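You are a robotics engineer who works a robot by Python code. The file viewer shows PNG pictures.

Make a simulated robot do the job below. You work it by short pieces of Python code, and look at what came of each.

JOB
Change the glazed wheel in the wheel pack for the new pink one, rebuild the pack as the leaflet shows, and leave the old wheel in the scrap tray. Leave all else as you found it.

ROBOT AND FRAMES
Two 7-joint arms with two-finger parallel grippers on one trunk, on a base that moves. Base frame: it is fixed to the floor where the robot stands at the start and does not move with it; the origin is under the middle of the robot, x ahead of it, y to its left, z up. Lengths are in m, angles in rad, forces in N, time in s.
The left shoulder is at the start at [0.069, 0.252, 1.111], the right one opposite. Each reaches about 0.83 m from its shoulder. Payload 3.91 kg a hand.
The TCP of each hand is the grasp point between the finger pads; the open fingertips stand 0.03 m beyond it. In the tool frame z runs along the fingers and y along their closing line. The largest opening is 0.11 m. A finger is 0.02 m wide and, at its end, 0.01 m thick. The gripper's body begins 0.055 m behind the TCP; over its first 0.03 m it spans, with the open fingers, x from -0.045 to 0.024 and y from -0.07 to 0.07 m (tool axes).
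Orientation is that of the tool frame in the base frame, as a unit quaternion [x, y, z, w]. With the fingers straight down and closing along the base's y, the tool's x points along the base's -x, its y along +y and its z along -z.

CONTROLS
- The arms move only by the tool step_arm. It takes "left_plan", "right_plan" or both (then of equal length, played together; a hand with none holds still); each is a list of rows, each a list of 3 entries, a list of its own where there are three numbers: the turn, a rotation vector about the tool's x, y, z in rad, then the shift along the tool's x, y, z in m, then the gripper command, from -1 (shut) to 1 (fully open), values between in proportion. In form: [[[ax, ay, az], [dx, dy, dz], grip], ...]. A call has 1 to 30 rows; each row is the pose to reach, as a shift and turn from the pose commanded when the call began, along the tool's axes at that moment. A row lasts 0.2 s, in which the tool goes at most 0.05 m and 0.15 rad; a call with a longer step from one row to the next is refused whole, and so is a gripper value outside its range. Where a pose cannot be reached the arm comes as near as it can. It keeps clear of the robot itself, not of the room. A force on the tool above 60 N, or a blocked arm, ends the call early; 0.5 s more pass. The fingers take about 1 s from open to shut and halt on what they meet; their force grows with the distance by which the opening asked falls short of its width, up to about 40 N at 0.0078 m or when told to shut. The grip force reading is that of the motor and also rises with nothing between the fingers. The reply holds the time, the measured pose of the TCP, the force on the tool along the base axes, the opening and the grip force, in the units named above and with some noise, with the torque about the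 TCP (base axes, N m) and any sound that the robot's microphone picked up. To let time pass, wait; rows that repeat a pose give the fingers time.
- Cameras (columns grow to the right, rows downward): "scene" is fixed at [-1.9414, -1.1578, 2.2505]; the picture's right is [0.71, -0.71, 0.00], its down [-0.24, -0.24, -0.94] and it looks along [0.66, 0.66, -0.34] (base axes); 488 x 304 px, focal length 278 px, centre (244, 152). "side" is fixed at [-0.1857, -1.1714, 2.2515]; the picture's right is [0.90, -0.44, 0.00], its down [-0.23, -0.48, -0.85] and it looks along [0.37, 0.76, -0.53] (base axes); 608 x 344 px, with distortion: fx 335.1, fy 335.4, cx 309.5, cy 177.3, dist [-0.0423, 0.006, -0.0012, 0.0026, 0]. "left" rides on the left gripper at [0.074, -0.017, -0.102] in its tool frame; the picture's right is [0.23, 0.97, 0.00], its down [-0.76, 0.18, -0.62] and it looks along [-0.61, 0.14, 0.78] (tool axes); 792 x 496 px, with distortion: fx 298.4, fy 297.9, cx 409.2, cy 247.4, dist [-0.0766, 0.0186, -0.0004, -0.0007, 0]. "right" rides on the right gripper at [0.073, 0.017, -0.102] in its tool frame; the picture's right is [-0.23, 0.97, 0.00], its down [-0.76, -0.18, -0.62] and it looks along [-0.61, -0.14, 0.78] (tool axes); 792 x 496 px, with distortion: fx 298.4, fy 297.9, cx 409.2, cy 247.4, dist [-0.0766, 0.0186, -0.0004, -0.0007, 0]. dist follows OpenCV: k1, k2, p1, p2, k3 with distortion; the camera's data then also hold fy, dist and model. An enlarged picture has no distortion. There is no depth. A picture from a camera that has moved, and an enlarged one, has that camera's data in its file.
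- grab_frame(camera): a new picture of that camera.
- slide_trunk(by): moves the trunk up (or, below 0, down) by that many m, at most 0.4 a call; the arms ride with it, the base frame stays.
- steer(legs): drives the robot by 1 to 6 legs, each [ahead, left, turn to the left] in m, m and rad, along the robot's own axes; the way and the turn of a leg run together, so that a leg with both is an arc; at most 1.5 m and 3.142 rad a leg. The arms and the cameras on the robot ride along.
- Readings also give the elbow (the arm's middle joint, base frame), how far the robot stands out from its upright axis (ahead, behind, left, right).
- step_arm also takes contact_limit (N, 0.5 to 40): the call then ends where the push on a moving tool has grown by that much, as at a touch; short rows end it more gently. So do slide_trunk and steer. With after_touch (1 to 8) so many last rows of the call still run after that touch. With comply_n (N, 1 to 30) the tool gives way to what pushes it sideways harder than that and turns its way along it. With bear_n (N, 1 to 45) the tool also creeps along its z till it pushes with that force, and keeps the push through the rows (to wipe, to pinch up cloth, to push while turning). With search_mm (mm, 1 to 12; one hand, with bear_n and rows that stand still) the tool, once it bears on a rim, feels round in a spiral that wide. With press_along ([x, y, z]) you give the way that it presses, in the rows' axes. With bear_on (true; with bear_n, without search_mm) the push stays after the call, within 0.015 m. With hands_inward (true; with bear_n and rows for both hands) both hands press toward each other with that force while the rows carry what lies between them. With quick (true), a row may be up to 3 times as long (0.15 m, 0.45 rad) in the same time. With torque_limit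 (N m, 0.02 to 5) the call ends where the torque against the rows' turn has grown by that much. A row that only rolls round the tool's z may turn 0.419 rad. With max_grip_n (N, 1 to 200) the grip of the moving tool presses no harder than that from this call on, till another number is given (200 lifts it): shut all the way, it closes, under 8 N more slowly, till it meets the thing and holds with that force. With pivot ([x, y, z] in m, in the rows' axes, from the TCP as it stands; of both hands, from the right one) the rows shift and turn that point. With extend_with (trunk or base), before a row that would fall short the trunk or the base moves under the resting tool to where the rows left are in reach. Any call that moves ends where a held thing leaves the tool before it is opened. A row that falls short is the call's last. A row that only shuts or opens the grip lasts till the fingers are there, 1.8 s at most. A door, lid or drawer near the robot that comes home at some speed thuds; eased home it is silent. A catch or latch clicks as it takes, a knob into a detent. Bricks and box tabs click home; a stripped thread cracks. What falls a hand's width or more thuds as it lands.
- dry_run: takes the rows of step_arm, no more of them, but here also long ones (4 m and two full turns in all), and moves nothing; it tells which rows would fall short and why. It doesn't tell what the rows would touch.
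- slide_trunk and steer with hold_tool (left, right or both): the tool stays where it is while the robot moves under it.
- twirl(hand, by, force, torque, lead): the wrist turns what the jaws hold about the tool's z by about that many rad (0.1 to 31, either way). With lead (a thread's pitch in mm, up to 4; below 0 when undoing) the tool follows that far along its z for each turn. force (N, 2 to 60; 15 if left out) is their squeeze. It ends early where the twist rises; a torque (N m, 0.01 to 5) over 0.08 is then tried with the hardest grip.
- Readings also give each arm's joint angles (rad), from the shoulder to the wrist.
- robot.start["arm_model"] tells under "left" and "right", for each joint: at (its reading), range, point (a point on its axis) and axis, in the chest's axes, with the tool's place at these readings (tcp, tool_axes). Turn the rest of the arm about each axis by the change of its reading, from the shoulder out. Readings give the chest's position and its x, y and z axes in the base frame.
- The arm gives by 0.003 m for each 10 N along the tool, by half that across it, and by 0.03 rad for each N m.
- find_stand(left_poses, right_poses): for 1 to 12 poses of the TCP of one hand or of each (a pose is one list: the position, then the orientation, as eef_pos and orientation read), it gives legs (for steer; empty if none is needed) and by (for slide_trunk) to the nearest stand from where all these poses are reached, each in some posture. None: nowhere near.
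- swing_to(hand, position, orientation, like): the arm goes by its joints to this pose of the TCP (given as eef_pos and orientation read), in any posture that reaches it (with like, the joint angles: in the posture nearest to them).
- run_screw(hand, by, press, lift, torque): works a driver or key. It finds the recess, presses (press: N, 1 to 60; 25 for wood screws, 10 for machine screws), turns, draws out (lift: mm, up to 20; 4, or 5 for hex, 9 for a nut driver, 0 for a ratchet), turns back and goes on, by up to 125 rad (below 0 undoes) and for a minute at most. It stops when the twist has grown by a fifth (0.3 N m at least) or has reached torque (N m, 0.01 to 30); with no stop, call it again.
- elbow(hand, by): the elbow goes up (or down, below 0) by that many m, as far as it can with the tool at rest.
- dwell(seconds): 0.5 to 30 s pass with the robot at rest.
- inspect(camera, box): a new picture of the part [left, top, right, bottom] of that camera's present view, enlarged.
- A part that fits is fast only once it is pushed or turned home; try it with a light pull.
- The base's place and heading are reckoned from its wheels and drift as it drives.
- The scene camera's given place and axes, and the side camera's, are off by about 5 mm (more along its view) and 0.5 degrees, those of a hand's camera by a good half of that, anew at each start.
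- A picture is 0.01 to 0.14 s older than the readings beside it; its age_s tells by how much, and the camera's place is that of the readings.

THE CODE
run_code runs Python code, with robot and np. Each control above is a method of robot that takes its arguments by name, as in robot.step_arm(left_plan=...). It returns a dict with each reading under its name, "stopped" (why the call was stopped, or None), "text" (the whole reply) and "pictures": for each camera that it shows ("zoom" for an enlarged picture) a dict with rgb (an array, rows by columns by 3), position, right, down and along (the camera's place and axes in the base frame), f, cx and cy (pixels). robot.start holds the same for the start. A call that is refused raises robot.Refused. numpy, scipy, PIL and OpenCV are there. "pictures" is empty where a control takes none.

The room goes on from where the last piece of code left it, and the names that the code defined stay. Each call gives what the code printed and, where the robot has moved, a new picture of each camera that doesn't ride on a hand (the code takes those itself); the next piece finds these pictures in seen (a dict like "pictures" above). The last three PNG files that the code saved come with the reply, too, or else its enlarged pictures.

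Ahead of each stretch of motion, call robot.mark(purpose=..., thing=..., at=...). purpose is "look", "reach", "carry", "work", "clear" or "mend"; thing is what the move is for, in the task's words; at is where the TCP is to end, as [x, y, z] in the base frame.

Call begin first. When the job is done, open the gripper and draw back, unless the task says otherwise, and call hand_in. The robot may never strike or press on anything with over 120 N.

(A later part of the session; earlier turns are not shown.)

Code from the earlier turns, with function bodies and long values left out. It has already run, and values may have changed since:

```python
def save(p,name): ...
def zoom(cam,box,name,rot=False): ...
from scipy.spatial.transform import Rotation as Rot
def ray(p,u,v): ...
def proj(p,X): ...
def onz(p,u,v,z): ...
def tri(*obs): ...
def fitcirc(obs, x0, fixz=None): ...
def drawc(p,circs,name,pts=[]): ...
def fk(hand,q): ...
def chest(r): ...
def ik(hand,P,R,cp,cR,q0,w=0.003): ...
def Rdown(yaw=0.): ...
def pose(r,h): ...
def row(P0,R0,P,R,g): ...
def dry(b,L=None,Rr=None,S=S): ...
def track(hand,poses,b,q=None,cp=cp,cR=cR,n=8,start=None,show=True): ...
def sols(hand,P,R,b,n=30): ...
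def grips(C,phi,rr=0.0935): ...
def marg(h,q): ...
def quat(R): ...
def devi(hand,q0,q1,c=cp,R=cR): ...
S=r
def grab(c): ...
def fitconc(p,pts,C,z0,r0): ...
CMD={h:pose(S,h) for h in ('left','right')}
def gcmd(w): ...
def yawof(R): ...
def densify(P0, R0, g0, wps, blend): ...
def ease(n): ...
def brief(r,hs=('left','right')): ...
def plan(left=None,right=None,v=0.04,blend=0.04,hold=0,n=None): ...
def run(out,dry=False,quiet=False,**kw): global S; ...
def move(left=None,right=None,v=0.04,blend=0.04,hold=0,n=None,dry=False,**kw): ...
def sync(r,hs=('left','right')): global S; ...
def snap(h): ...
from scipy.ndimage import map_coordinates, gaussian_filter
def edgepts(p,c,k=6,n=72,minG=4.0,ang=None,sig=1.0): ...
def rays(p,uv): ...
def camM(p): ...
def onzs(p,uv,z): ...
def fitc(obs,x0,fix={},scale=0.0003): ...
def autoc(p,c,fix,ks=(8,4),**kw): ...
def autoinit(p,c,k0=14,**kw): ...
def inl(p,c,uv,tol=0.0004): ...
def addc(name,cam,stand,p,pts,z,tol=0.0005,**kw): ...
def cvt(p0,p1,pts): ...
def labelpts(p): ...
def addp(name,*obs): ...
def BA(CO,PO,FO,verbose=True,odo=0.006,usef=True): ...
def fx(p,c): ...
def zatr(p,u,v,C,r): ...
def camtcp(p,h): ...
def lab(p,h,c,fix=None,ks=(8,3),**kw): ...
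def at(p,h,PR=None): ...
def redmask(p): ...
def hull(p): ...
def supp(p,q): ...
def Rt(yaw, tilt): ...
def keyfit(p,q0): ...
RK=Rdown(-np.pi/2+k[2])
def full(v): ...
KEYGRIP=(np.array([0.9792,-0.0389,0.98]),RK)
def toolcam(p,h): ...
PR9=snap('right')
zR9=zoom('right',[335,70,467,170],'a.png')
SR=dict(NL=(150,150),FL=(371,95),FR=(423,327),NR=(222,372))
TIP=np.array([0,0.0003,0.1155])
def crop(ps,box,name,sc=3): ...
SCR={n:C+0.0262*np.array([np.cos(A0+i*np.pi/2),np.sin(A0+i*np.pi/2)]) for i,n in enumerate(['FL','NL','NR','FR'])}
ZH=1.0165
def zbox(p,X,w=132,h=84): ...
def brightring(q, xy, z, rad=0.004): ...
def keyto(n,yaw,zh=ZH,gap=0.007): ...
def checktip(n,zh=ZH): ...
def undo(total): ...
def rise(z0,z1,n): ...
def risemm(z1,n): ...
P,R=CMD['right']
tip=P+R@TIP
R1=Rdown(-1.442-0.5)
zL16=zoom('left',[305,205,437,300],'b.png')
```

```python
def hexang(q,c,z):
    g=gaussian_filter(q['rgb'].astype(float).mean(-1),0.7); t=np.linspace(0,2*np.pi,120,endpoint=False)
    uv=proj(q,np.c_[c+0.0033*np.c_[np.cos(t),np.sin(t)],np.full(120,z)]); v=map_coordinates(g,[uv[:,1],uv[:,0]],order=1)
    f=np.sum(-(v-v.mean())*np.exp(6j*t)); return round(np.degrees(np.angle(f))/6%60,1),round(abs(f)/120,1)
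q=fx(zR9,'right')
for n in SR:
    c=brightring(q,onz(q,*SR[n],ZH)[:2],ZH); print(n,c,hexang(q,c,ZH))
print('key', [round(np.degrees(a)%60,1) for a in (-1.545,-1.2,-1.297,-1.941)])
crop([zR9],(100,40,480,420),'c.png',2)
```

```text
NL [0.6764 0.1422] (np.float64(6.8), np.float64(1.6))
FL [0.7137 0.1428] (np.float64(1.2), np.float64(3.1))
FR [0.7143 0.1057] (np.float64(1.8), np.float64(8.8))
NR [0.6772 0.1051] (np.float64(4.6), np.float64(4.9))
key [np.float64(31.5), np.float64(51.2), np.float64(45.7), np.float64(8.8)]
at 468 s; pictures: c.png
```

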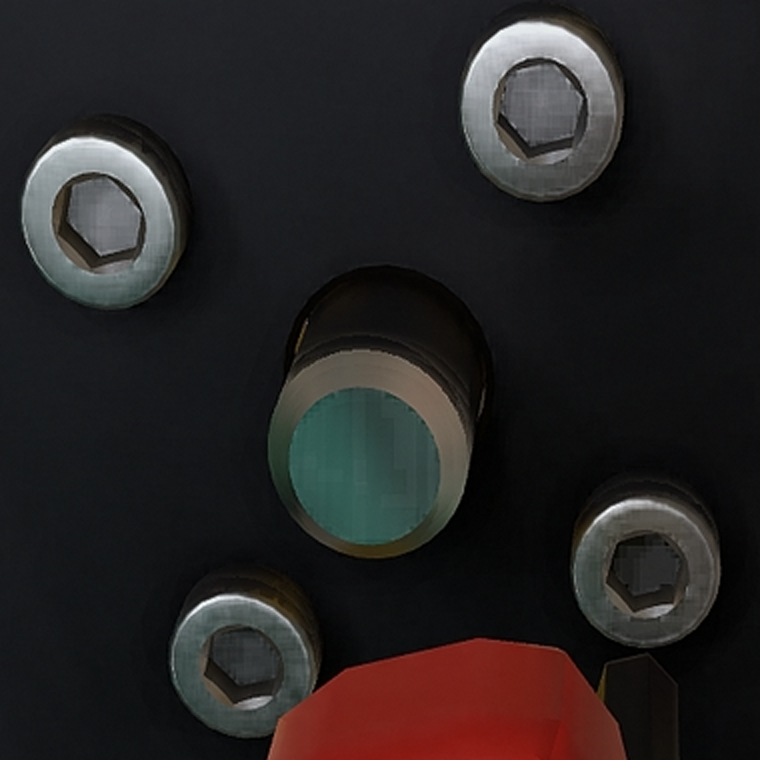

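```python
d=keyto('NR',-1.55,gap=0.006)
```

```text
t 470.0 stopped: None
  right [0.6766 0.103  1.1401] yaw -1.551 z [-0.001  0.004 -1.   ] F [0.1, 0.3, -0.4] T [0.0, 0.02, 0.0] open 0.0151 gf 40.1 q [ 2.53  0.17 -1.35  1.78 -1.06  1.74  0.12]
  >> right joints allow a turn about the tool's z of: [1.745, -3.142]
screw - tip [0.0003 0.0015]
at 470 s; pictures: scene, side, a.png, b.png
```

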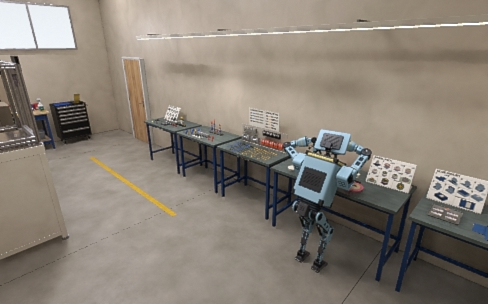

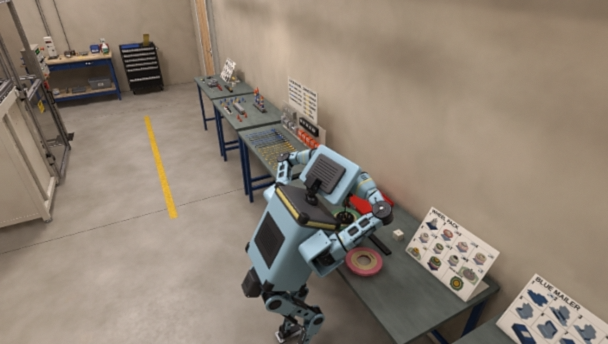

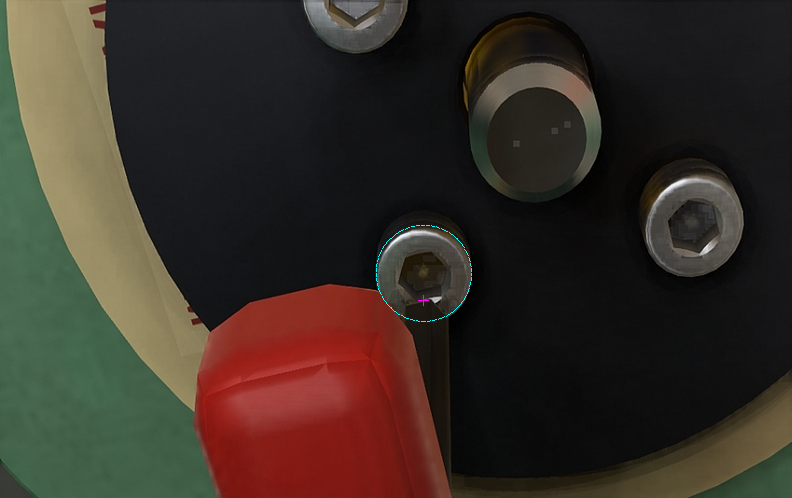

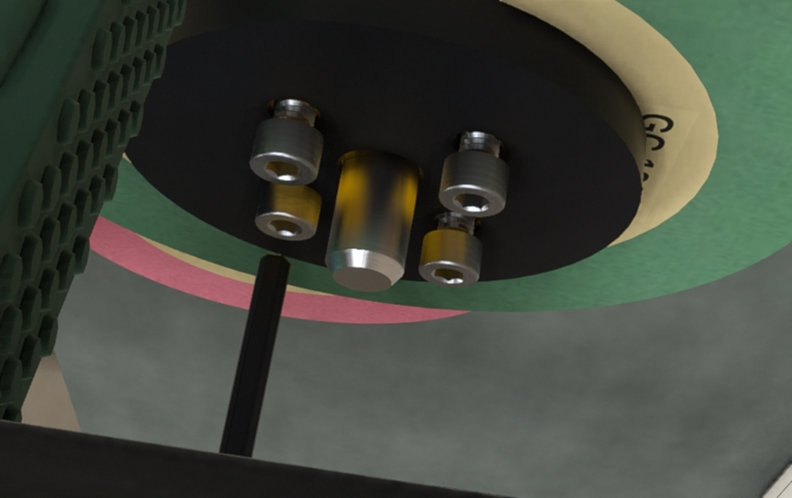

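```python
zr=zoom('right',[335,95,467,179],'x.png'); zl=zoom('left',[305,205,437,300],'x.png')
T,e=tri((fx(zr,'right'),427,311),(fx(zl,'left'),274,261)); H,e2=tri((fx(zr,'right'),424,273),(fx(zl,'left'),285,227)); print(T,e,H,e2,H-T)
P,R=camtcp(zr,'right'); print('tip tool',R.T@(T-P))
dd=np.r_[(H-T)[:2],-0.002]
r=move(right=[(CMD['right'][0]+dd,None,-1)],n=1,quiet=True)
print(undo(30))
zL17=zoom('left',[305,205,437,300],'b.png'); print([risemm(zL17,n) for n in SCR])
```

```text
[0.6754 0.1007 1.022 ] [0.0005, 0.0005] [0.676  0.1035 1.0148] [0.0001, 0.0001] [ 0.0005  0.0027 -0.0072]
tip tool [-0.002  -0.0002  0.1171]
t 528.6 stopped: None
  right [0.6786 0.1039 1.1383] yaw 0.871 z [-0.011 -0.014 -1.   ] F [0.5, -0.1, -1.2] T [0.0, 0.0, 0.0] open 0.0151 gf 40.3 q [ 2.26  0.06 -1.07  1.76 -1.24  2.03 -2.18]
  >> turned: -15.376
t 578.4 stopped: None
  right [0.6787 0.1028 1.1393] yaw 0.934 z [-0.015 -0.019 -1.   ] F [0.1, -0.3, -0.5] T [-0.02, 0.0, 0.02] open 0.0151 gf 39.6 q [ 2.37  0.1  -1.18  1.75 -1.17  1.93 -2.29]
  >> turned: -13.107
t 585.2 stopped: None
  right [0.677  0.1012 1.1349] yaw 0.217 z [-0.028 -0.001 -1.   ] F [0.8, -1.1, -0.2] T [-0.02, -0.01, -0.02] open 0.0151 gf 40.7 q [ 2.43  0.14 -1.26  1.77 -1.11  1.83 -1.61]
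  >> turned: -1.501
29.983999999999998
[np.float64(4.72), np.float64(4.7), np.float64(4.6), np.float64(4.6)]
at 585 s; pictures: scene, side, x.png, b.png
```

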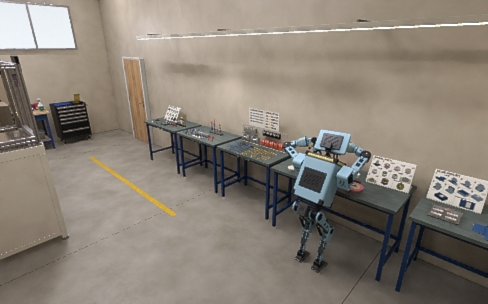

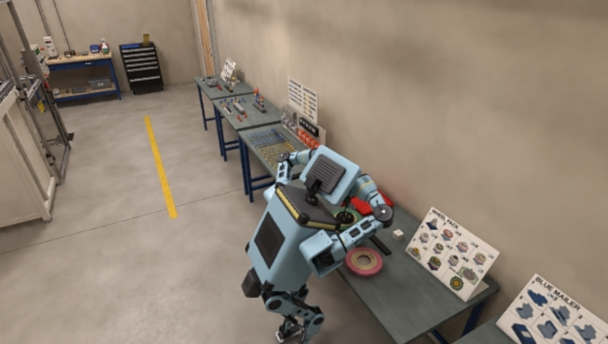

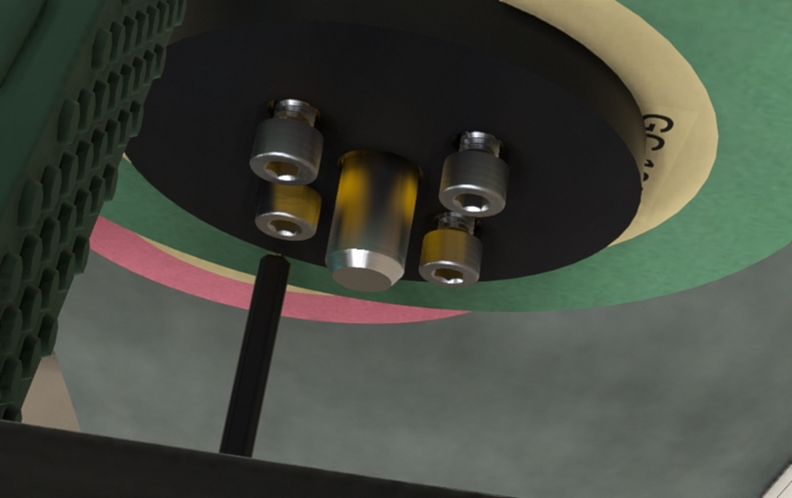

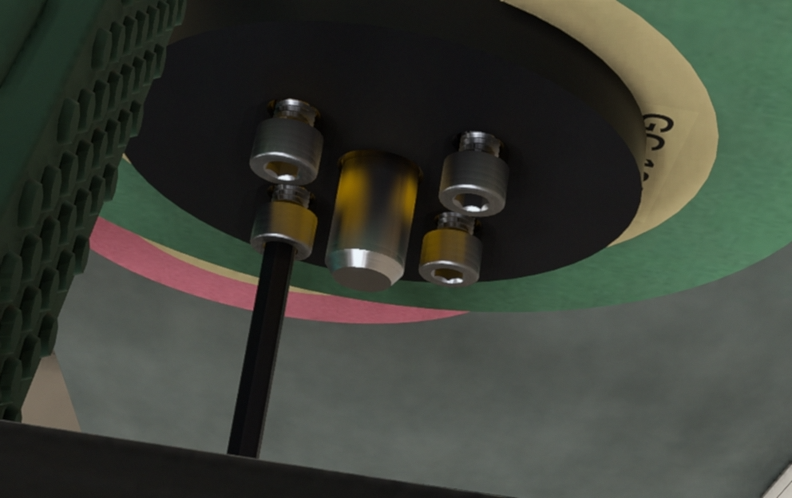

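```python
TIP=np.array([-0.0014,0.0005,0.116])
HOLE=np.array([0.9785,-0.0397,0.9085])
P,R=CMD['right']; tip=P+R@TIP
w=[(P+[0,0,1.05-tip[2]],R,-1),([0.86,0.02,1.165],Rdown(-1.0),-1),(HOLE+[0,0,0.06]-RK@TIP,RK,-1),(HOLE+[0,0,0.008]-RK@TIP,RK,-1)]
move(right=w,dry=True)
robot.mark(purpose='carry',thing='hex key',at=KEYGRIP[0].tolist())
r=move(right=w,blend=0.02)
snap('right'); zK18=zoom('right',[340,100,470,182],'a.png')
```

```text
every row is in reach
t 589.4 stopped: None
  right [ 0.9794 -0.0344  1.0324] yaw -1.550 z [ 0.    -0.006 -1.   ] F [-0.2, 0.7, -0.8] T [0.02, 0.01, -0.01] open 0.0151 gf 40.5 q [ 2.36  0.16 -1.81  0.82 -1.24  1.63 -0.95]
  >> right joints allow a turn about the tool's z of: [4.014, -2.094]
at 589 s; pictures: scene, side, a.png
```

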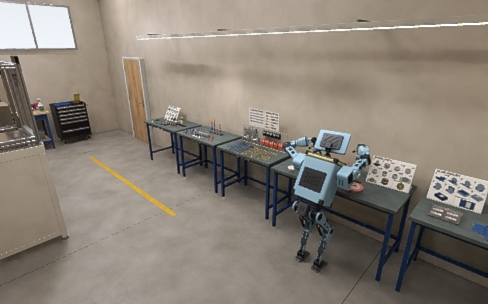

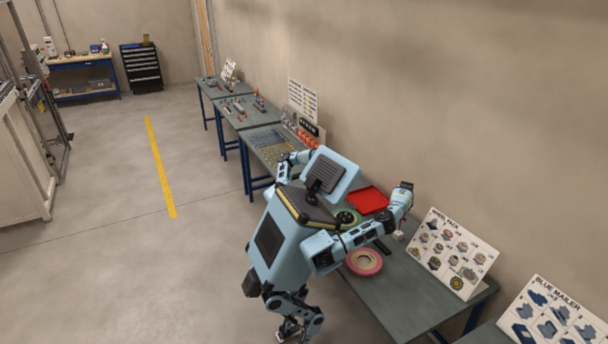

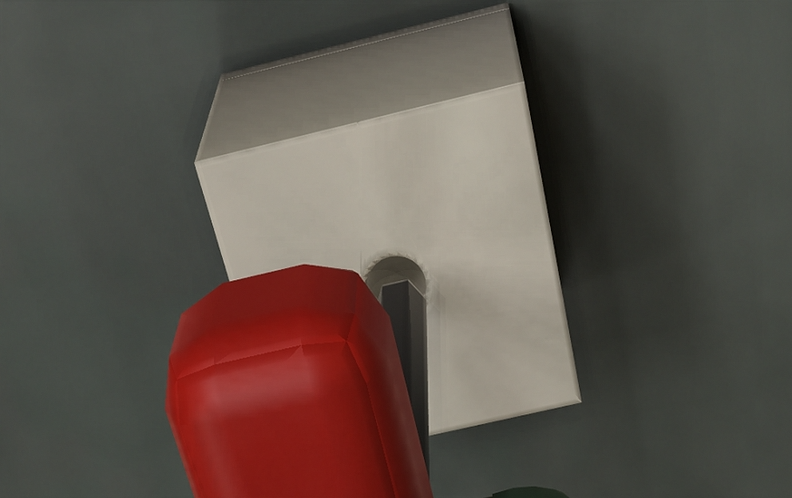

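```python
q=fx(at(zK18,'right'),'right'); P,R=CMD['right']
h=onz(q,396,285,.9085); t=onz(q,404,297,(P+R@TIP)[2]); print(h,t,h-t,P+R@TIP)
dd=np.r_[(h-t)[:2],0]
r=move(right=[(P+dd+[0,0,-0.003],None,-1),(P+dd+[0,0,-0.056],None,-1)],v=0.005,blend=0.001,contact_limit=5)
zK19=zoom('right',[320,100,500,290],'a.png')
```

```text
[ 0.9769 -0.0422  0.9085] [ 0.9782 -0.0411  0.9165] [-0.0014 -0.001  -0.008 ] [ 0.9785 -0.0397  0.9165]
t 592.7 stopped: stopped in row 13 (right hand): the force on the tool changed by as much as was asked; the commanded pose now lies on the row's line, as far along as the tool got
  right [ 0.9781 -0.0378  0.9816] yaw -1.550 z [ 0.    -0.006 -1.   ] F [1.0, -0.1, 0.2] T [0.0, 0.05, 0.02] open 0.0151 gf 40.1 q [ 2.29  0.2  -1.82  0.92 -1.28  1.54 -0.9 ]
  >> right joints allow a turn about the tool's z of: [4.014, -2.094] | stopped in row 13 (right hand): the force on the tool changed by as much as was asked; the commanded pose now lies on the row's line, as far along as the tool got
at 593 s; pictures: scene, side, a.png
```

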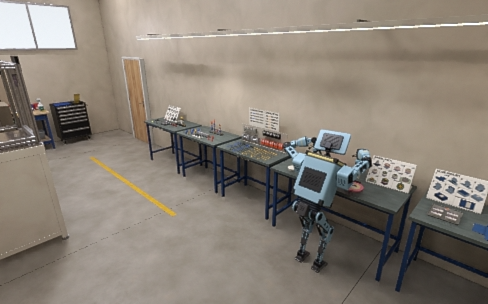

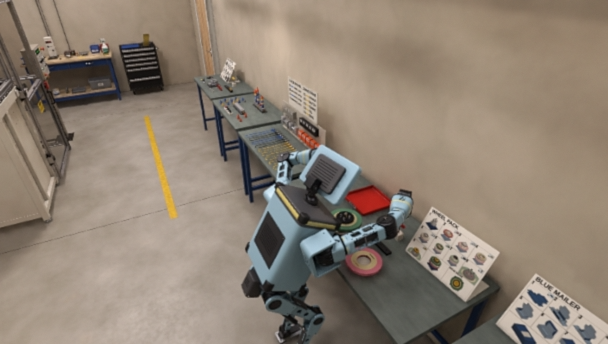

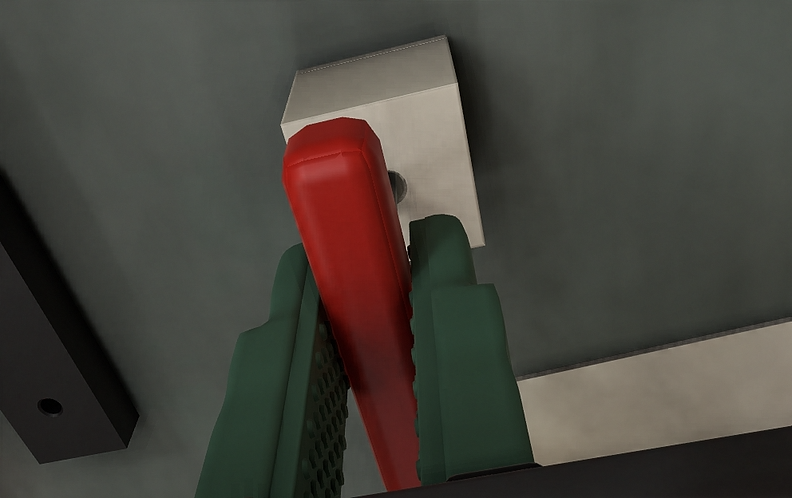

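```python
P,R=CMD['right']; KEYBACK=(P.copy(),R.copy())
robot.mark(purpose='clear',thing='hex key',at=(P+[0,0,0.07]).tolist())
r=move(right=[(P,R,gcmd(0.03))],n=1,hold=1,quiet=True)
for n in SCR: SCR[n]=SCR[n]-[0.0003,-0.0008]
YS={'FR':np.radians(-43.7),'NL':np.radians(-43.7),'FL':np.radians(46.3),'NR':np.radians(46.3)}
w=[(P+[0,0,0.085],R,gcmd(0.03)),([0.80,0.06,1.09],Rdown(-1.0),gcmd(0.026)),([*SCR['FR'],1.09],Rdown(YS['FR']),gcmd(0.024)),([*SCR['FR'],1.066],Rdown(YS['FR']),gcmd(0.024))]
move(right=w,dry=True)
robot.mark(purpose='reach',thing='flange screws',at=[*SCR['FR'],1.0425])
r=move(right=w,blend=0.03)
snap('right'); zR20=zoom('right',[320,110,500,224],'a.png'); zL20=zoom('left',[305,205,437,300],'b.png')
```

```text
every row is in reach
t 596.6 stopped: None
  right [0.7128 0.1056 1.0647] yaw -0.758 z [-0.001  0.009 -1.   ] F [-0.5, 0.8, 0.1] T [-0.01, 0.02, 0.01] open 0.024 gf 0.0 q [ 2.52  0.18 -1.58  1.8  -1.13  1.53 -0.77]
  >> right joints allow a turn about the tool's z of: [4.014, -2.269]
at 597 s; pictures: scene, side, a.png, b.png
```

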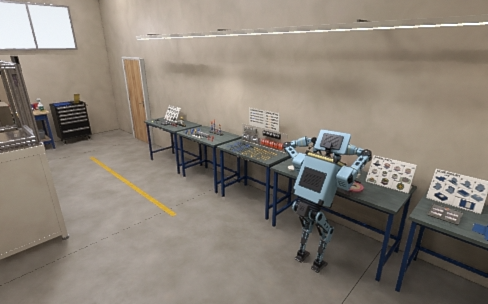

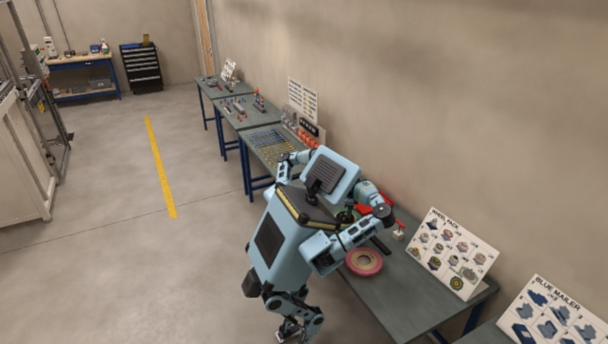

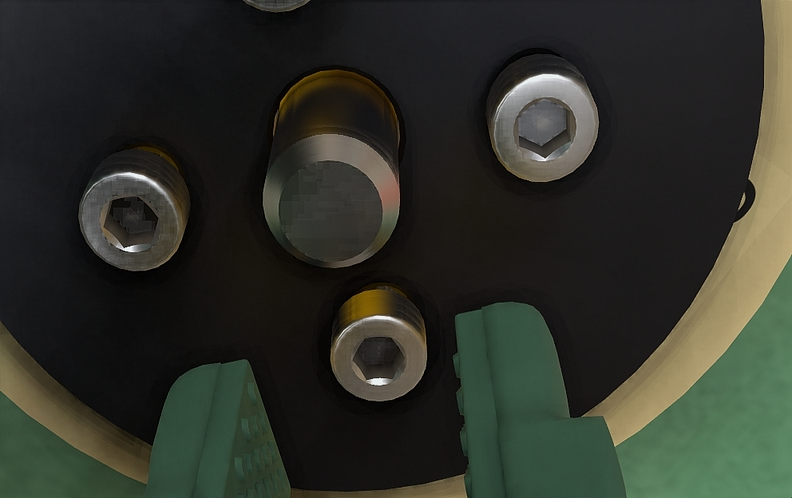

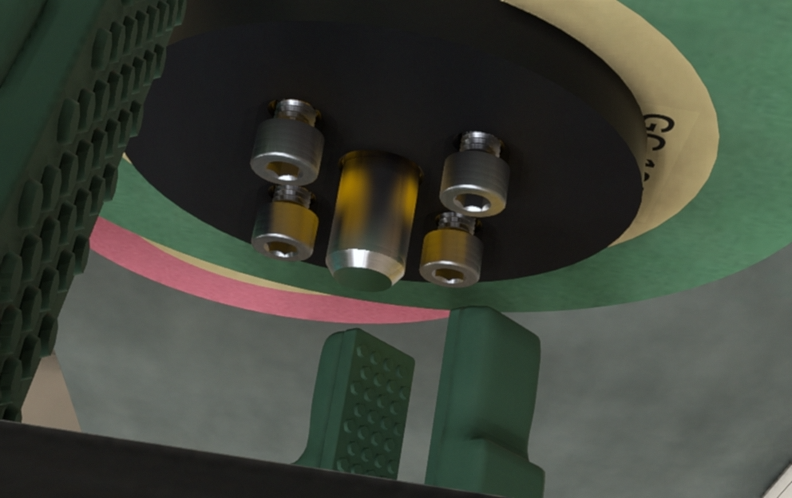

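```python
def est(h,p):
    P,R=pose(S,h); Pc,Rc=camtcp(p,h); return (P+Pc)/2,Rot.from_matrix(np.array([R,Rc])).mean().as_matrix()
def view(h,z):
    # picture placed at the best pose estimate; returns it with that pose
    PR=est(h,z); return fx(at(z,h,PR),h),PR
def resync(h,PR): CMD[h]=(PR[0].copy(),PR[1].copy())
ZF=1.0212; ZG=1.0428
q,PR=view('right',zR20); c=brightring(q,onz(q,379,358,ZF)[:2],ZF,rad=0.002); print(c,onz(q,379,358,ZF),PR[0])
print('others',[brightring(q,onz(q,u,v,ZF)[:2],ZF,rad=.002) for u,v in [(132,221),(545,127)]])
resync('right',PR)
R1=Rdown(YS['FR'])
r=move(right=[([*c,ZG+0.012],R1,gcmd(0.024)),([*c,ZG],R1,gcmd(0.022))],v=0.012,blend=0.004)
snap('right'); zR21=zoom('right',[320,130,500,244],'a.png'); zL21=zoom('left',[305,205,437,300],'b.png')
q,PR=view('right',zR21); c2=brightring(q,c,ZF,rad=.003); print('head in tool',PR[1].T@(np.r_[c2,ZF]-PR[0]))
```

```text
[0.7142 0.1047] [0.7144 0.1047 1.0212] [0.7125 0.1053 1.0646]
others [array([0.6776, 0.1036]), array([0.714 , 0.1418])]
t 597.5 stopped: None
  right [0.714  0.1043 1.0428] yaw -0.762 z [-0.    -0.006 -1.   ] F [-0.1, -0.1, 0.1] T [-0.01, 0.01, 0.0] open 0.0223 gf 0.1 q [ 2.49  0.18 -1.61  1.82 -1.17  1.51 -0.76]
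  >> right joints allow a turn about the tool's z of: [4.014, -2.269]
head in tool [0.0015 0.0007 0.0214]
at 598 s; pictures: scene, side, a.png, b.png
```

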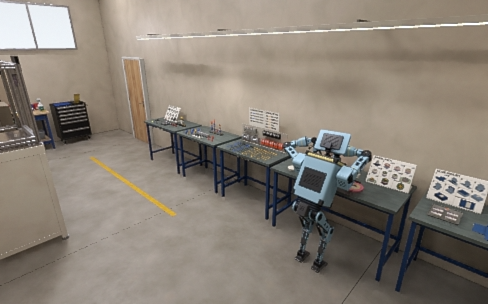

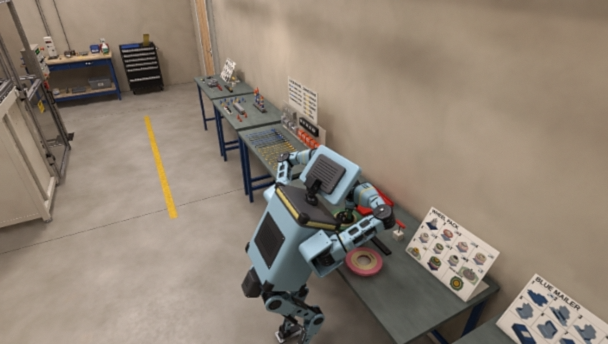

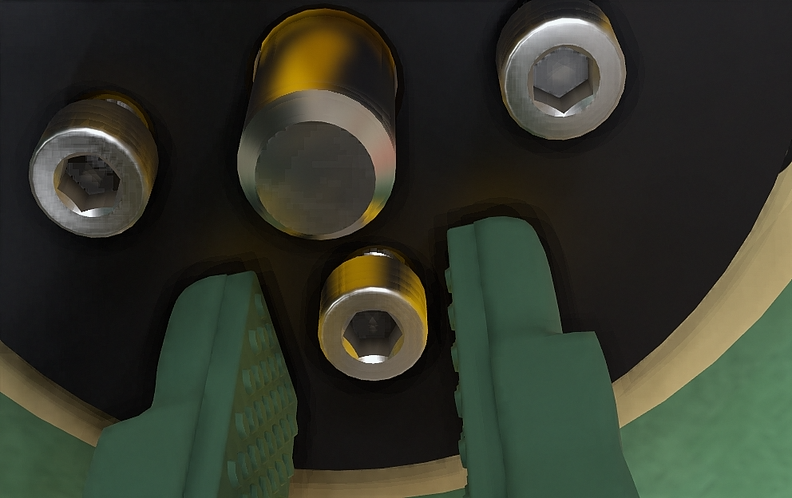

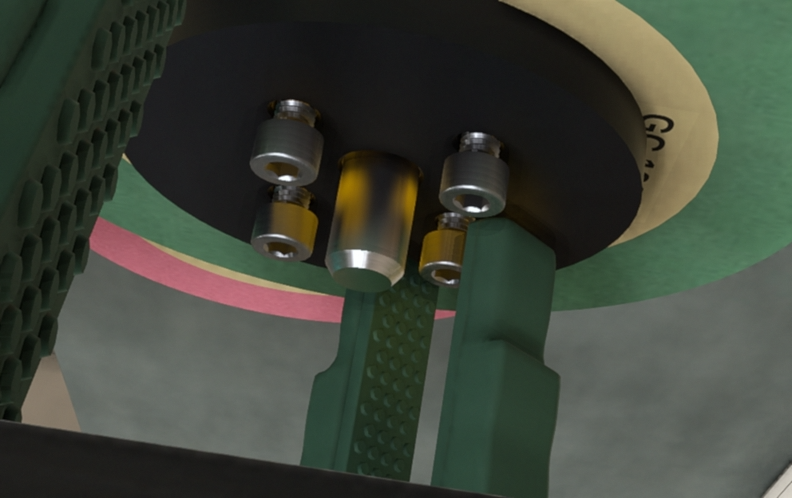

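```python
def nudge(h,PR,gp=0.5,gr=0.4):
    P,R=CMD[h]; CMD[h]=(P+gp*(PR[0]-P),Rot.from_rotvec(gr*Rot.from_matrix(PR[1]@R.T).as_rotvec()).as_matrix()@R)
P,R=CMD['right']; P1=P+R@np.array([0.001,0.0005,0])
r=move(right=[(P1,R,-1)],n=1,hold=3,max_grip_n=20)
robot.mark(purpose='carry',thing='flange screws',at=(P1+[0,0,0.03]).tolist())
r=move(right=[(P1+[0,0,0.03],R,-1)],v=0.005,contact_limit=6)
snap('right'); zR22=zoom('right',[320,130,500,244],'a.png'); zL22=zoom('left',[305,205,437,300],'b.png')
```

```text
t 598.6 stopped: None
  right [0.714  0.1058 1.0435] yaw -0.762 z [-0.    -0.006 -1.   ] F [0.4, 0.4, 0.3] T [-0.01, 0.01, -0.03] open 0.0124 gf 19.1 q [ 2.49  0.18 -1.61  1.82 -1.17  1.51 -0.76]
  >> right joints allow a turn about the tool's z of: [4.014, -2.269]
t 600.5 stopped: None
  right [0.7138 0.1062 1.075 ] yaw -0.762 z [-0.    -0.006 -1.   ] F [0.2, 0.1, -0.3] T [-0.02, -0.01, 0.02] open 0.0123 gf 19.1 q [ 2.53  0.18 -1.57  1.77 -1.12  1.57 -0.78]
  >> right joints allow a turn about the tool's z of: [4.014, -2.269]
at 601 s; pictures: scene, side, a.png, b.png
```

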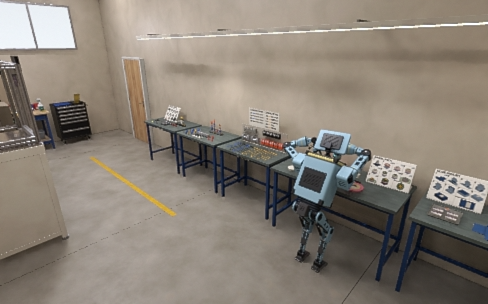

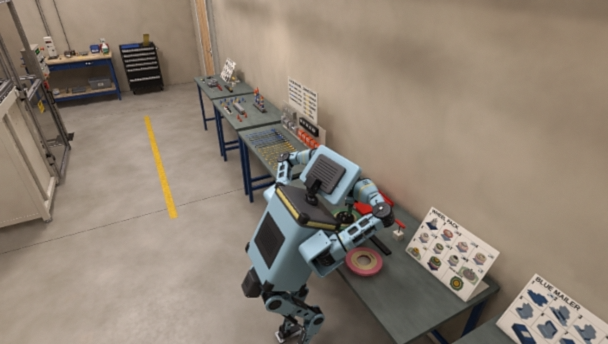

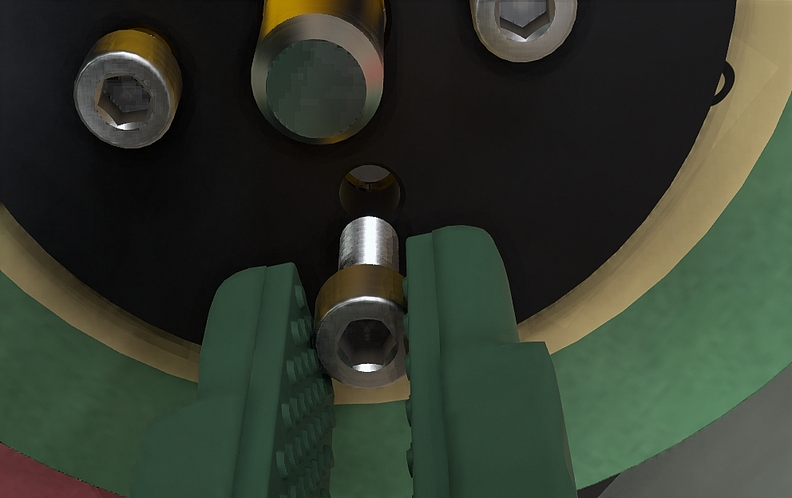

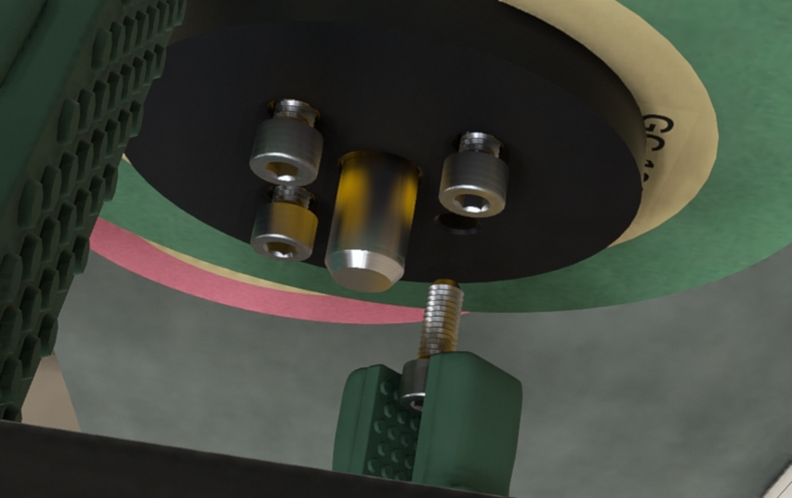

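```python
T,e=tri((fx(zR22,'right'),369,240),(fx(zL22,'left'),447,286)); PR=est('right',zR22); print(T,e,PR[1].T@(T-camtcp(zR22,'right')[0]))
q=toolcam(zR22,'right')
print('head',onz(q,366,343,0.0215) if False else [ (lambda o,d:o+d*(0.0215-o[2])/d[2])(*ray(q,366,343))])
print('tip',[(lambda o,d:o+d*(z-o[2])/d[2])(*ray(q,369,216)) for z in (0.0485,0.0495,0.0505)])
q=toolcam(PR9,'right'); print('body',[(lambda o,d:o+d*(0.024-o[0])/d[0])(*ray(q,*uv)) for uv in [(598,257),(644,320),(203,318),(166,382)]])
RH={1:np.array([0.8368,0.0406]),2:np.array([0.8376,-0.009]),3:np.array([0.8386,-0.0588]),4:np.array([0.8399,-0.1086])}; ZR=0.883
LT=0.0495
nudge('right',PR)
R1=Rdown(np.radians(-60)); P,R=CMD['right']
w=[(P+[0,0,0.02],R,-1),([0.80,0.055,1.09],R1,-1),([*RH[1],1.04],R1,-1),([*RH[1],ZR+LT+0.005],R1,-1)]
move(right=w,dry=True)
robot.mark(purpose='carry',thing='flange screws',at=[*RH[1],0.915])
r=move(right=w,blend=0.025,v=0.035)
snap('right'); zR23=zoom('right',[340,140,472,224],'a.png'); save(grab('left'),'b.png')
```

```text
[0.7139 0.1049 1.0229] [0.0012, 0.0012] [-0.0002 -0.0013  0.0517]
head [array([ 0.0002, -0.0003,  0.0215])]
tip [array([0.0038, 0.0006, 0.0485]), array([0.0033, 0.0005, 0.0495]), array([0.0029, 0.0003, 0.0505])]
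body [array([ 0.024 ,  0.0544, -0.0596]), array([ 0.024 ,  0.0543, -0.0783]), array([ 0.024, -0.054, -0.059]), array([ 0.024 , -0.0528, -0.0788])]
every row is in reach
t 602.9 stopped: None
  right [0.8371 0.0407 0.9376] yaw -1.047 z [ 0.001 -0.005 -1.   ] F [0.9, -0.1, 0.2] T [0.0, 0.01, 0.0] open 0.0123 gf 19.6 q [ 2.3   0.29 -1.81  1.59 -1.36  1.4  -0.83]
  >> right joints allow a turn about the tool's z of: [4.189, -2.094]
at 603 s; pictures: scene, side, a.png, b.png
```

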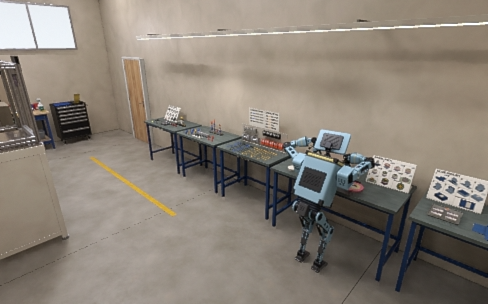

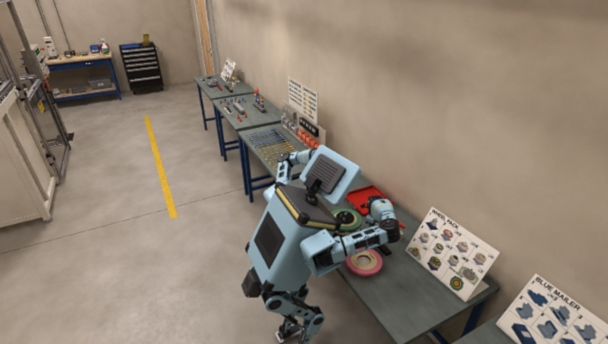

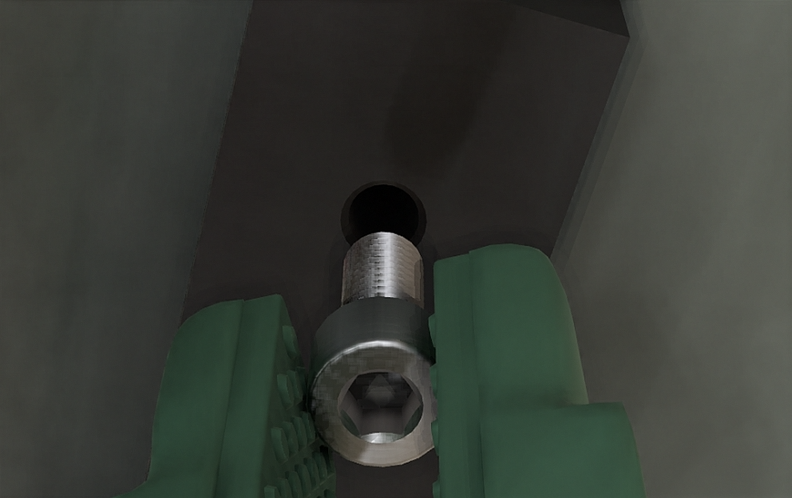

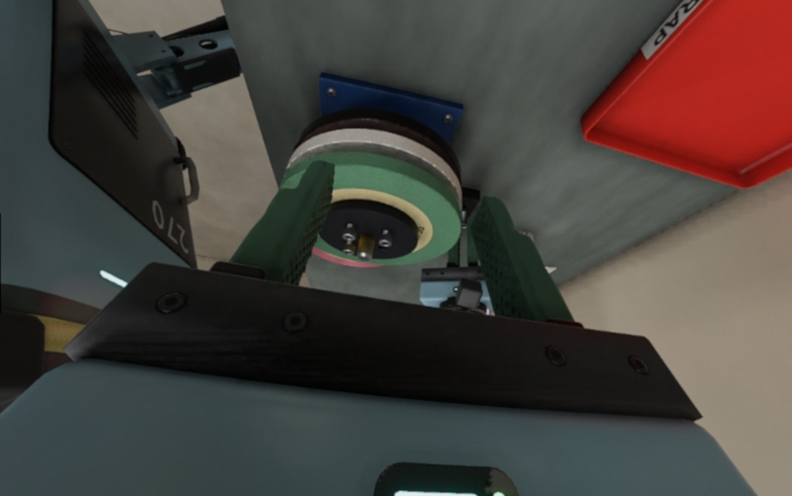

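```python
def planept(q,u,v,z):
    o,d=ray(q,u,v); return o+d*(z-o[2])/d[2]
def tipxy(z,zt=LT,rt=0.0037):
    # screw tip's centre in the tool frame, from the bright shank's far end
    q=toolcam(z,'right'); c=np.array([0,0,zt,rt]); a=np.degrees(np.arctan2(0.017,0.073))
    uv=edgepts(q,c,k=14,n=25,ang=(a-60,a+60)); c,e=fitc([(q,uv)],c,{2:zt,3:rt},scale=.0001); return c,e,q
ct,e,q=tipxy(zR23); print('tip',ct,e)
qv,PR=view('right',zR23)
ch,e=fitc([(qv,[(341,222),(427,222),(384,181),(354,192),(414,192)])],[*RH[1],ZR,.0045],{2:ZR}); print('hole',ch,e)
tipw=PR[0]+PR[1]@ct[:3]; print(tipw,ch[:2]-tipw[:2]); drawc(qv,[ch,np.r_[tipw,.0037]],'a.png')
```

```text
tip [-0.0003 -0.0004  0.0495  0.0037] 3e-05
hole [0.8368 0.0425 0.883  0.0044] 1e-05
[0.8374 0.0402 0.8881] [-0.0006  0.0023]
at 603 s; pictures: a.png
```

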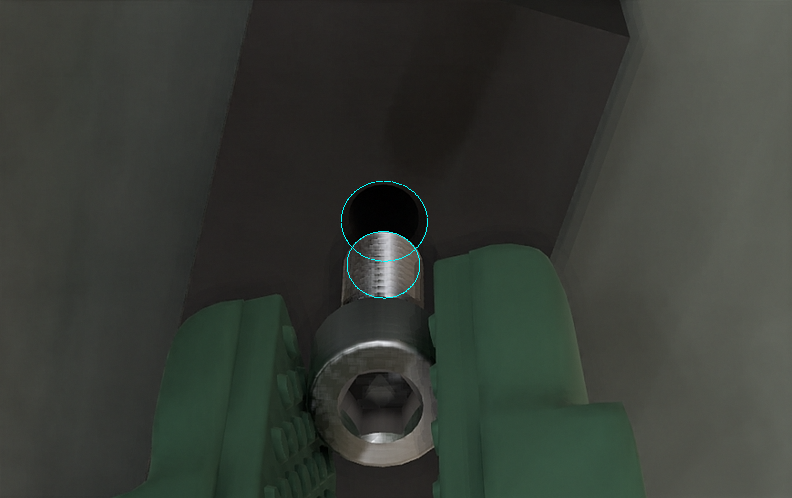

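```python
zR23b=zoom('right',[200,100,520,330],'a.png'); qv,PR=view('right',zR23); 
A,B=onz(qv,252,0,ZR),onz(qv,184,320,ZR); d_=(B-A)[:2]/np.linalg.norm(B-A); print('width',[abs(np.cross(np.r_[d_,0],onz(qv,*uv,ZR)-A)[2]) for uv in [(630,37),(551,260)]])
print('corner',onz(qv,630,37,ZR),'BA rc4 [0.8542 0.0658]')
save(grab('right'),'b.png')
```

```text
width [np.float64(0.03583969466443438), np.float64(0.035800404266949644)]
corner [0.854  0.0678 0.883 ] BA rc4 [0.8542 0.0658]
at 603 s; pictures: a.png, b.png
```

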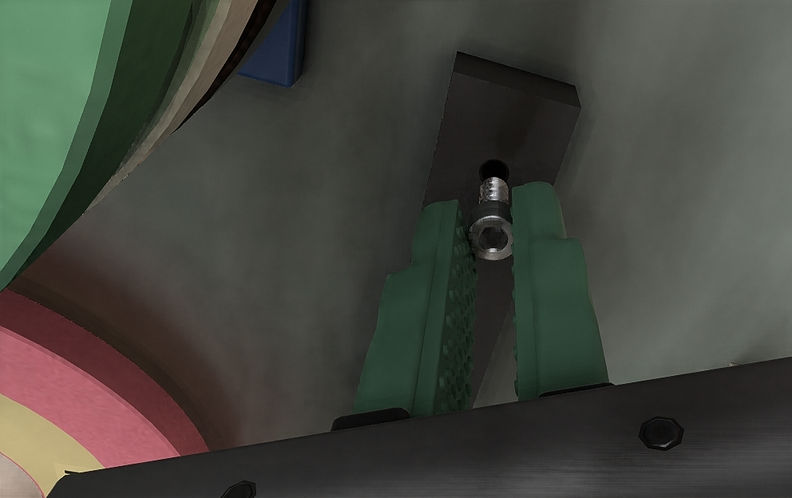

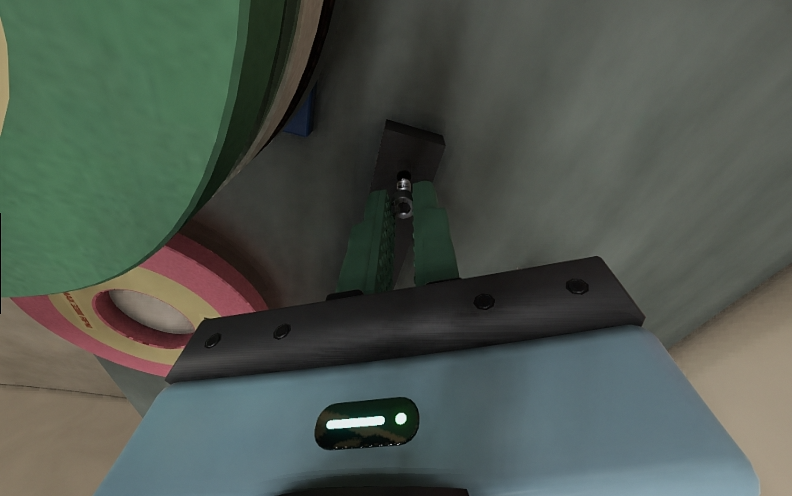

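```python
P,R=CMD['right']; dd=np.array([-0.0004,0.0019,0])
r=move(right=[(P+dd+[0,0,-0.002],R,-1),(P+dd+[0,0,-0.0245],R,-1)],v=0.004,blend=0.001,contact_limit=4)
snap('right'); zR24=zoom('right',[340,140,472,224],'a.png')
```

```text
t 604.5 stopped: stopped in row 5 (right hand): the force on the tool changed by as much as was asked; the commanded pose now lies on the row's line, as far along as the tool got
  right [0.8372 0.0407 0.9293] yaw -1.050 z [ 0.001 -0.005 -1.   ] F [0.4, 0.1, -0.5] T [0.01, 0.0, 0.02] open 0.0123 gf 18.9 q [ 2.28  0.28 -1.82  1.59 -1.38  1.39 -0.83]
  >> right joints allow a turn about the tool's z of: [4.189, -2.094] | stopped in row 5 (right hand): the force on the tool changed by as much as was asked; the commanded pose now lies on the row's line, as far along as the tool got
at 604 s; pictures: scene, side, a.png
```

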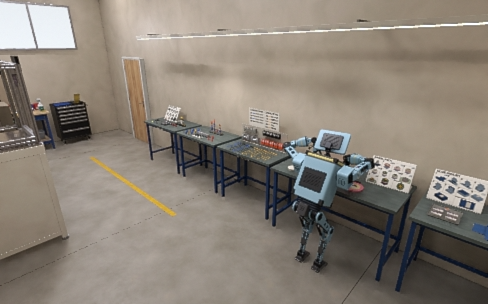

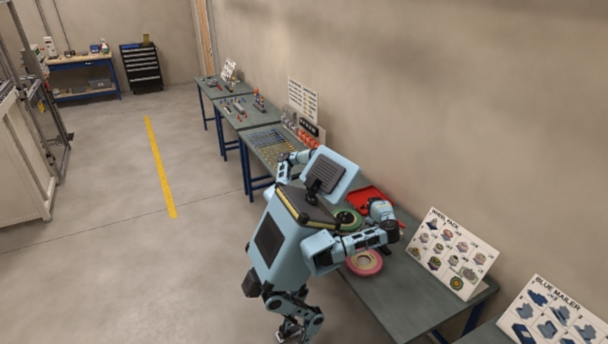

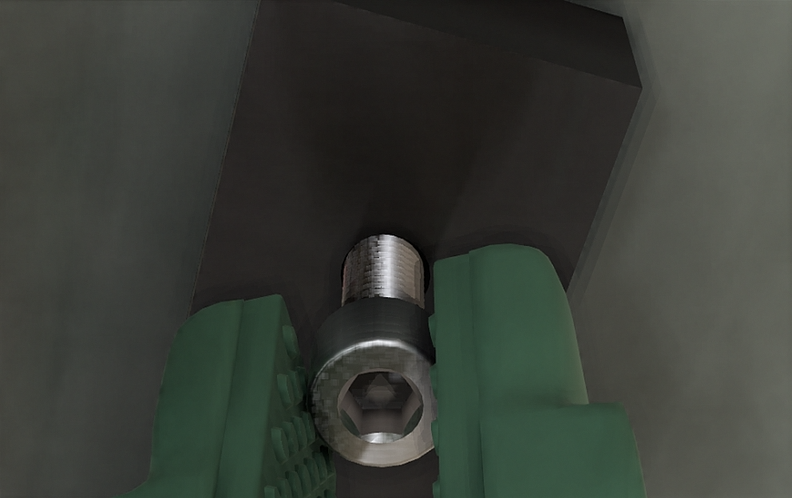

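```python
P,R=CMD['right']; dd=R@np.array([-0.0004,0.0002,0])
r=move(right=[(P+dd+[0,0,-0.001],R,-1),(P+dd+[0,0,-0.017],R,-1)],v=0.004,blend=0.0005,contact_limit=5)
snap('right'); zR25=zoom('right',[340,140,472,224],'a.png')
```

```text
t 606.5 stopped: stopped in row 6 (right hand): the force on the tool changed by as much as was asked; the commanded pose now lies on the row's line, as far along as the tool got
  right [0.8363 0.041  0.9153] yaw -1.050 z [ 0.001 -0.005 -1.   ] F [0.0, -0.4, 0.1] T [-0.01, -0.03, 0.01] open 0.0123 gf 19.5 q [ 2.26  0.28 -1.83  1.59 -1.4   1.37 -0.82]
  >> right joints allow a turn about the tool's z of: [4.189, -2.094] | stopped in row 6 (right hand): the force on the tool changed by as much as was asked; the commanded pose now lies on the row's line, as far along as the tool got
at 607 s; pictures: scene, side, a.png
```

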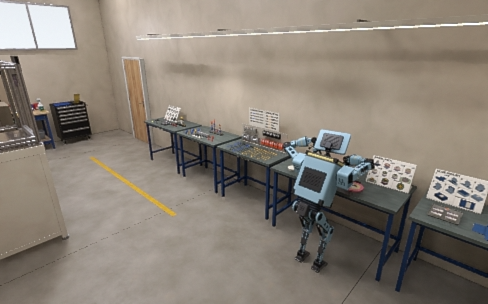

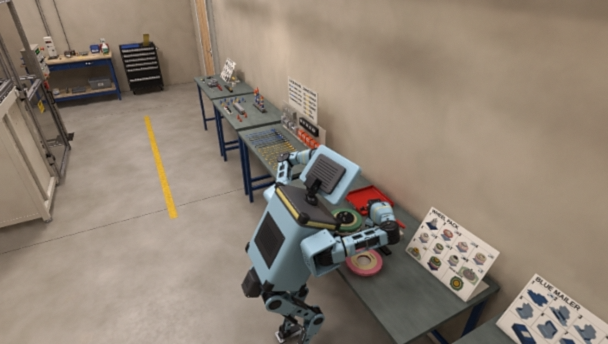

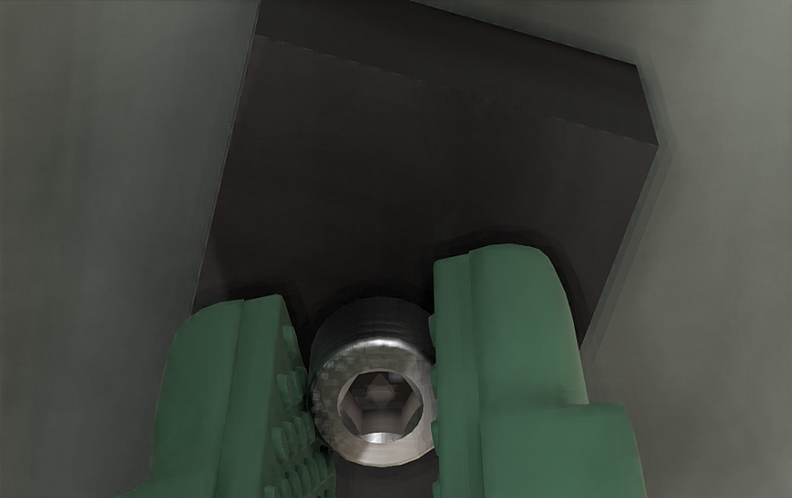

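```python
ZR=0.8815; RACKPOSE={1:CMD['right']}
def release_to(w,opening=0.024,thing='flange screws',up=0.03):
    P,R=CMD['right']
    robot.mark(purpose='clear',thing=thing,at=(P+[0,0,up]).tolist())
    move(right=[(P,R,gcmd(opening))],n=1,hold=1,quiet=True)
def pick_from_flange(n):
    P,R=CMD['right']; R1=Rdown(YS[n]); g=gcmd(0.024)
    w=[([P[0],P[1],1.06],R,g),([0.79,0.06,1.088],Rdown((YS[n]+yawof(R))/2),g),([*SCR[n],1.088],R1,g),([*SCR[n],1.066],R1,g)]
    robot.mark(purpose='reach',thing='flange screws',at=[*SCR[n],ZG])
    r=move(right=w,blend=0.025)
    snap('right'); z=zoom('right',[320,110,500,224],'x.png'); q,PR=view('right',z); c=brightring(q,SCR[n],ZF); nudge('right',PR)
    P,R=CMD['right']; dd=c-PR[0][:2]; print('offset',dd)
    r=move(right=[([*(P[:2]+dd),ZG+0.012],R1,g),([*(P[:2]+dd),ZG],R1,gcmd(0.022))],v=0.012,blend=0.004,quiet=True)
    snap('right'); z=zoom('right',[320,130,500,244],'x.png'); q,PR=view('right',z); c=brightring(q,c,ZF,rad=.003); t=PR[1].T@(np.r_[c,ZF]-PR[0]); print('head in tool',t); drawc(q,[np.r_[c,ZF,.0065]],'x.png')
    if np.hypot(t[0],t[1])>0.003: return False
    P,R=CMD['right']; P1=P+R@np.array([t[0]*0.7,t[1]*0.7,0])
    r=move(right=[(P1,R,-1)],n=1,hold=3,max_grip_n=20,quiet=True)
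    robot.mark(purpose='carry',thing='flange screws',at=(P1+[0,0,0.03]).tolist())
    r=move(right=[(P1+[0,0,0.022],R,-1)],v=0.005,contact_limit=6)
    return r['stopped'] is None and 0.011<r['right_opening']<0.014
def darkhole(q,xy,z,azi,rad=0.004,r_in=0.0041,r_out=0.0048,half=100):
    g=gaussian_filter(q['rgb'].astype(float).mean(-1),1.2); t=azi+np.radians(np.linspace(-half,half,40)); cs=np.c_[np.cos(t),np.sin(t)]
    def val(c,r_):
        uv=proj(q,np.c_[c+r_*cs,np.full(len(t),z)]); return map_coordinates(g,[uv[:,1],uv[:,0]],order=1,mode='nearest')
    def sc(c):
        a,b_=val(c,r_out),val(c,r_in); return np.sum(np.clip((a-b_)/(a+5),-0.1,0.3))
    best=np.array(xy,float)
    for st,n in ((0.0004,int(rad/0.0004)),(0.00008,6)):
        best=max([best+st*np.array([i,j]) for i in range(-n,n+1) for j in range(-n,n+1)],key=sc)
    return best
def aim_hole(xy,zh,name='a.png',**kw):
    snap('right'); z=zoom('right',[340,140,472,224],name); ct,e,_=tipxy(z); q,PR=view('right',z)
    a=q['position'][:2]-xy; c=darkhole(q,xy,zh,np.arctan2(a[1],a[0]),**kw); tipw=PR[0]+PR[1]@ct[:3]
    drawc(q,[np.r_[c,zh,.0045],np.r_[tipw,.0037]],name); print('tip tool',ct[:2],e,'hole',c,'offset',c-tipw[:2],'gap',tipw[2]-zh); return c-tipw[:2],tipw[2]-zh
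def over_rack(h,yaw):
    P,R=CMD['right']; R1=Rdown(yaw)
    w=[([P[0],P[1],1.095],R,-1),([0.81,(RH[h][1]+0.08)/2,1.09],R1,-1),([*RH[h],1.02],R1,-1),([*RH[h],ZR+LT+0.005],R1,-1)]
    robot.mark(purpose='carry',thing='flange screws',at=[*RH[h],0.915])
    r=move(right=w,blend=0.02,v=0.035)
    return aim_hole(RH[h],ZR)
qv,PR=view('right',zR23) if False else (None,None)
release_to(None)
if pick_from_flange('NL'): dd,gap=over_rack(2,np.radians(-45))
```

```text
t 609.9 stopped: None
  right [0.6749 0.142  1.0655] yaw -0.763 z [ 0.003  0.001 -1.   ] F [-0.5, -0.4, -0.1] T [0.01, 0.0, 0.04] open 0.024 gf 0.1 q [ 2.54  0.07 -1.56  1.8  -1.11  1.51 -0.66]
  >> right joints allow a turn about the tool's z of: [2.443, -2.443]
offset [ 0.0014 -0.0014]
head in tool [-0.0002 -0.0001  0.0217]
t 614.9 stopped: None
  right [0.6789 0.1398 1.0633] yaw -0.762 z [-0.003  0.008 -1.   ] F [-0.6, 0.4, 0.0] T [0.01, -0.03, 0.01] open 0.0117 gf 19.9 q [ 2.53  0.08 -1.55  1.8  -1.12  1.52 -0.67]
  >> right joints allow a turn about the tool's z of: [2.443, -2.443]
t 618.0 stopped: None
  right [ 0.8389 -0.0091  0.9336] yaw -0.789 z [-0.     0.004 -1.   ] F [0.3, 0.2, 0.7] T [0.01, 0.0, 0.03] open 0.0117 gf 20.1 q [ 2.25  0.43 -1.76  1.68 -1.42  1.44 -1.14]
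  >> right joints allow a turn about the tool's z of: [4.189, -1.745]
tip tool [-0.0005 -0.0007] 3e-05 hole [ 0.8379 -0.0087] offset [-0.0002  0.0003] gap 0.0025998762002086284
at 618 s; pictures: scene, side, x.png, a.png
```

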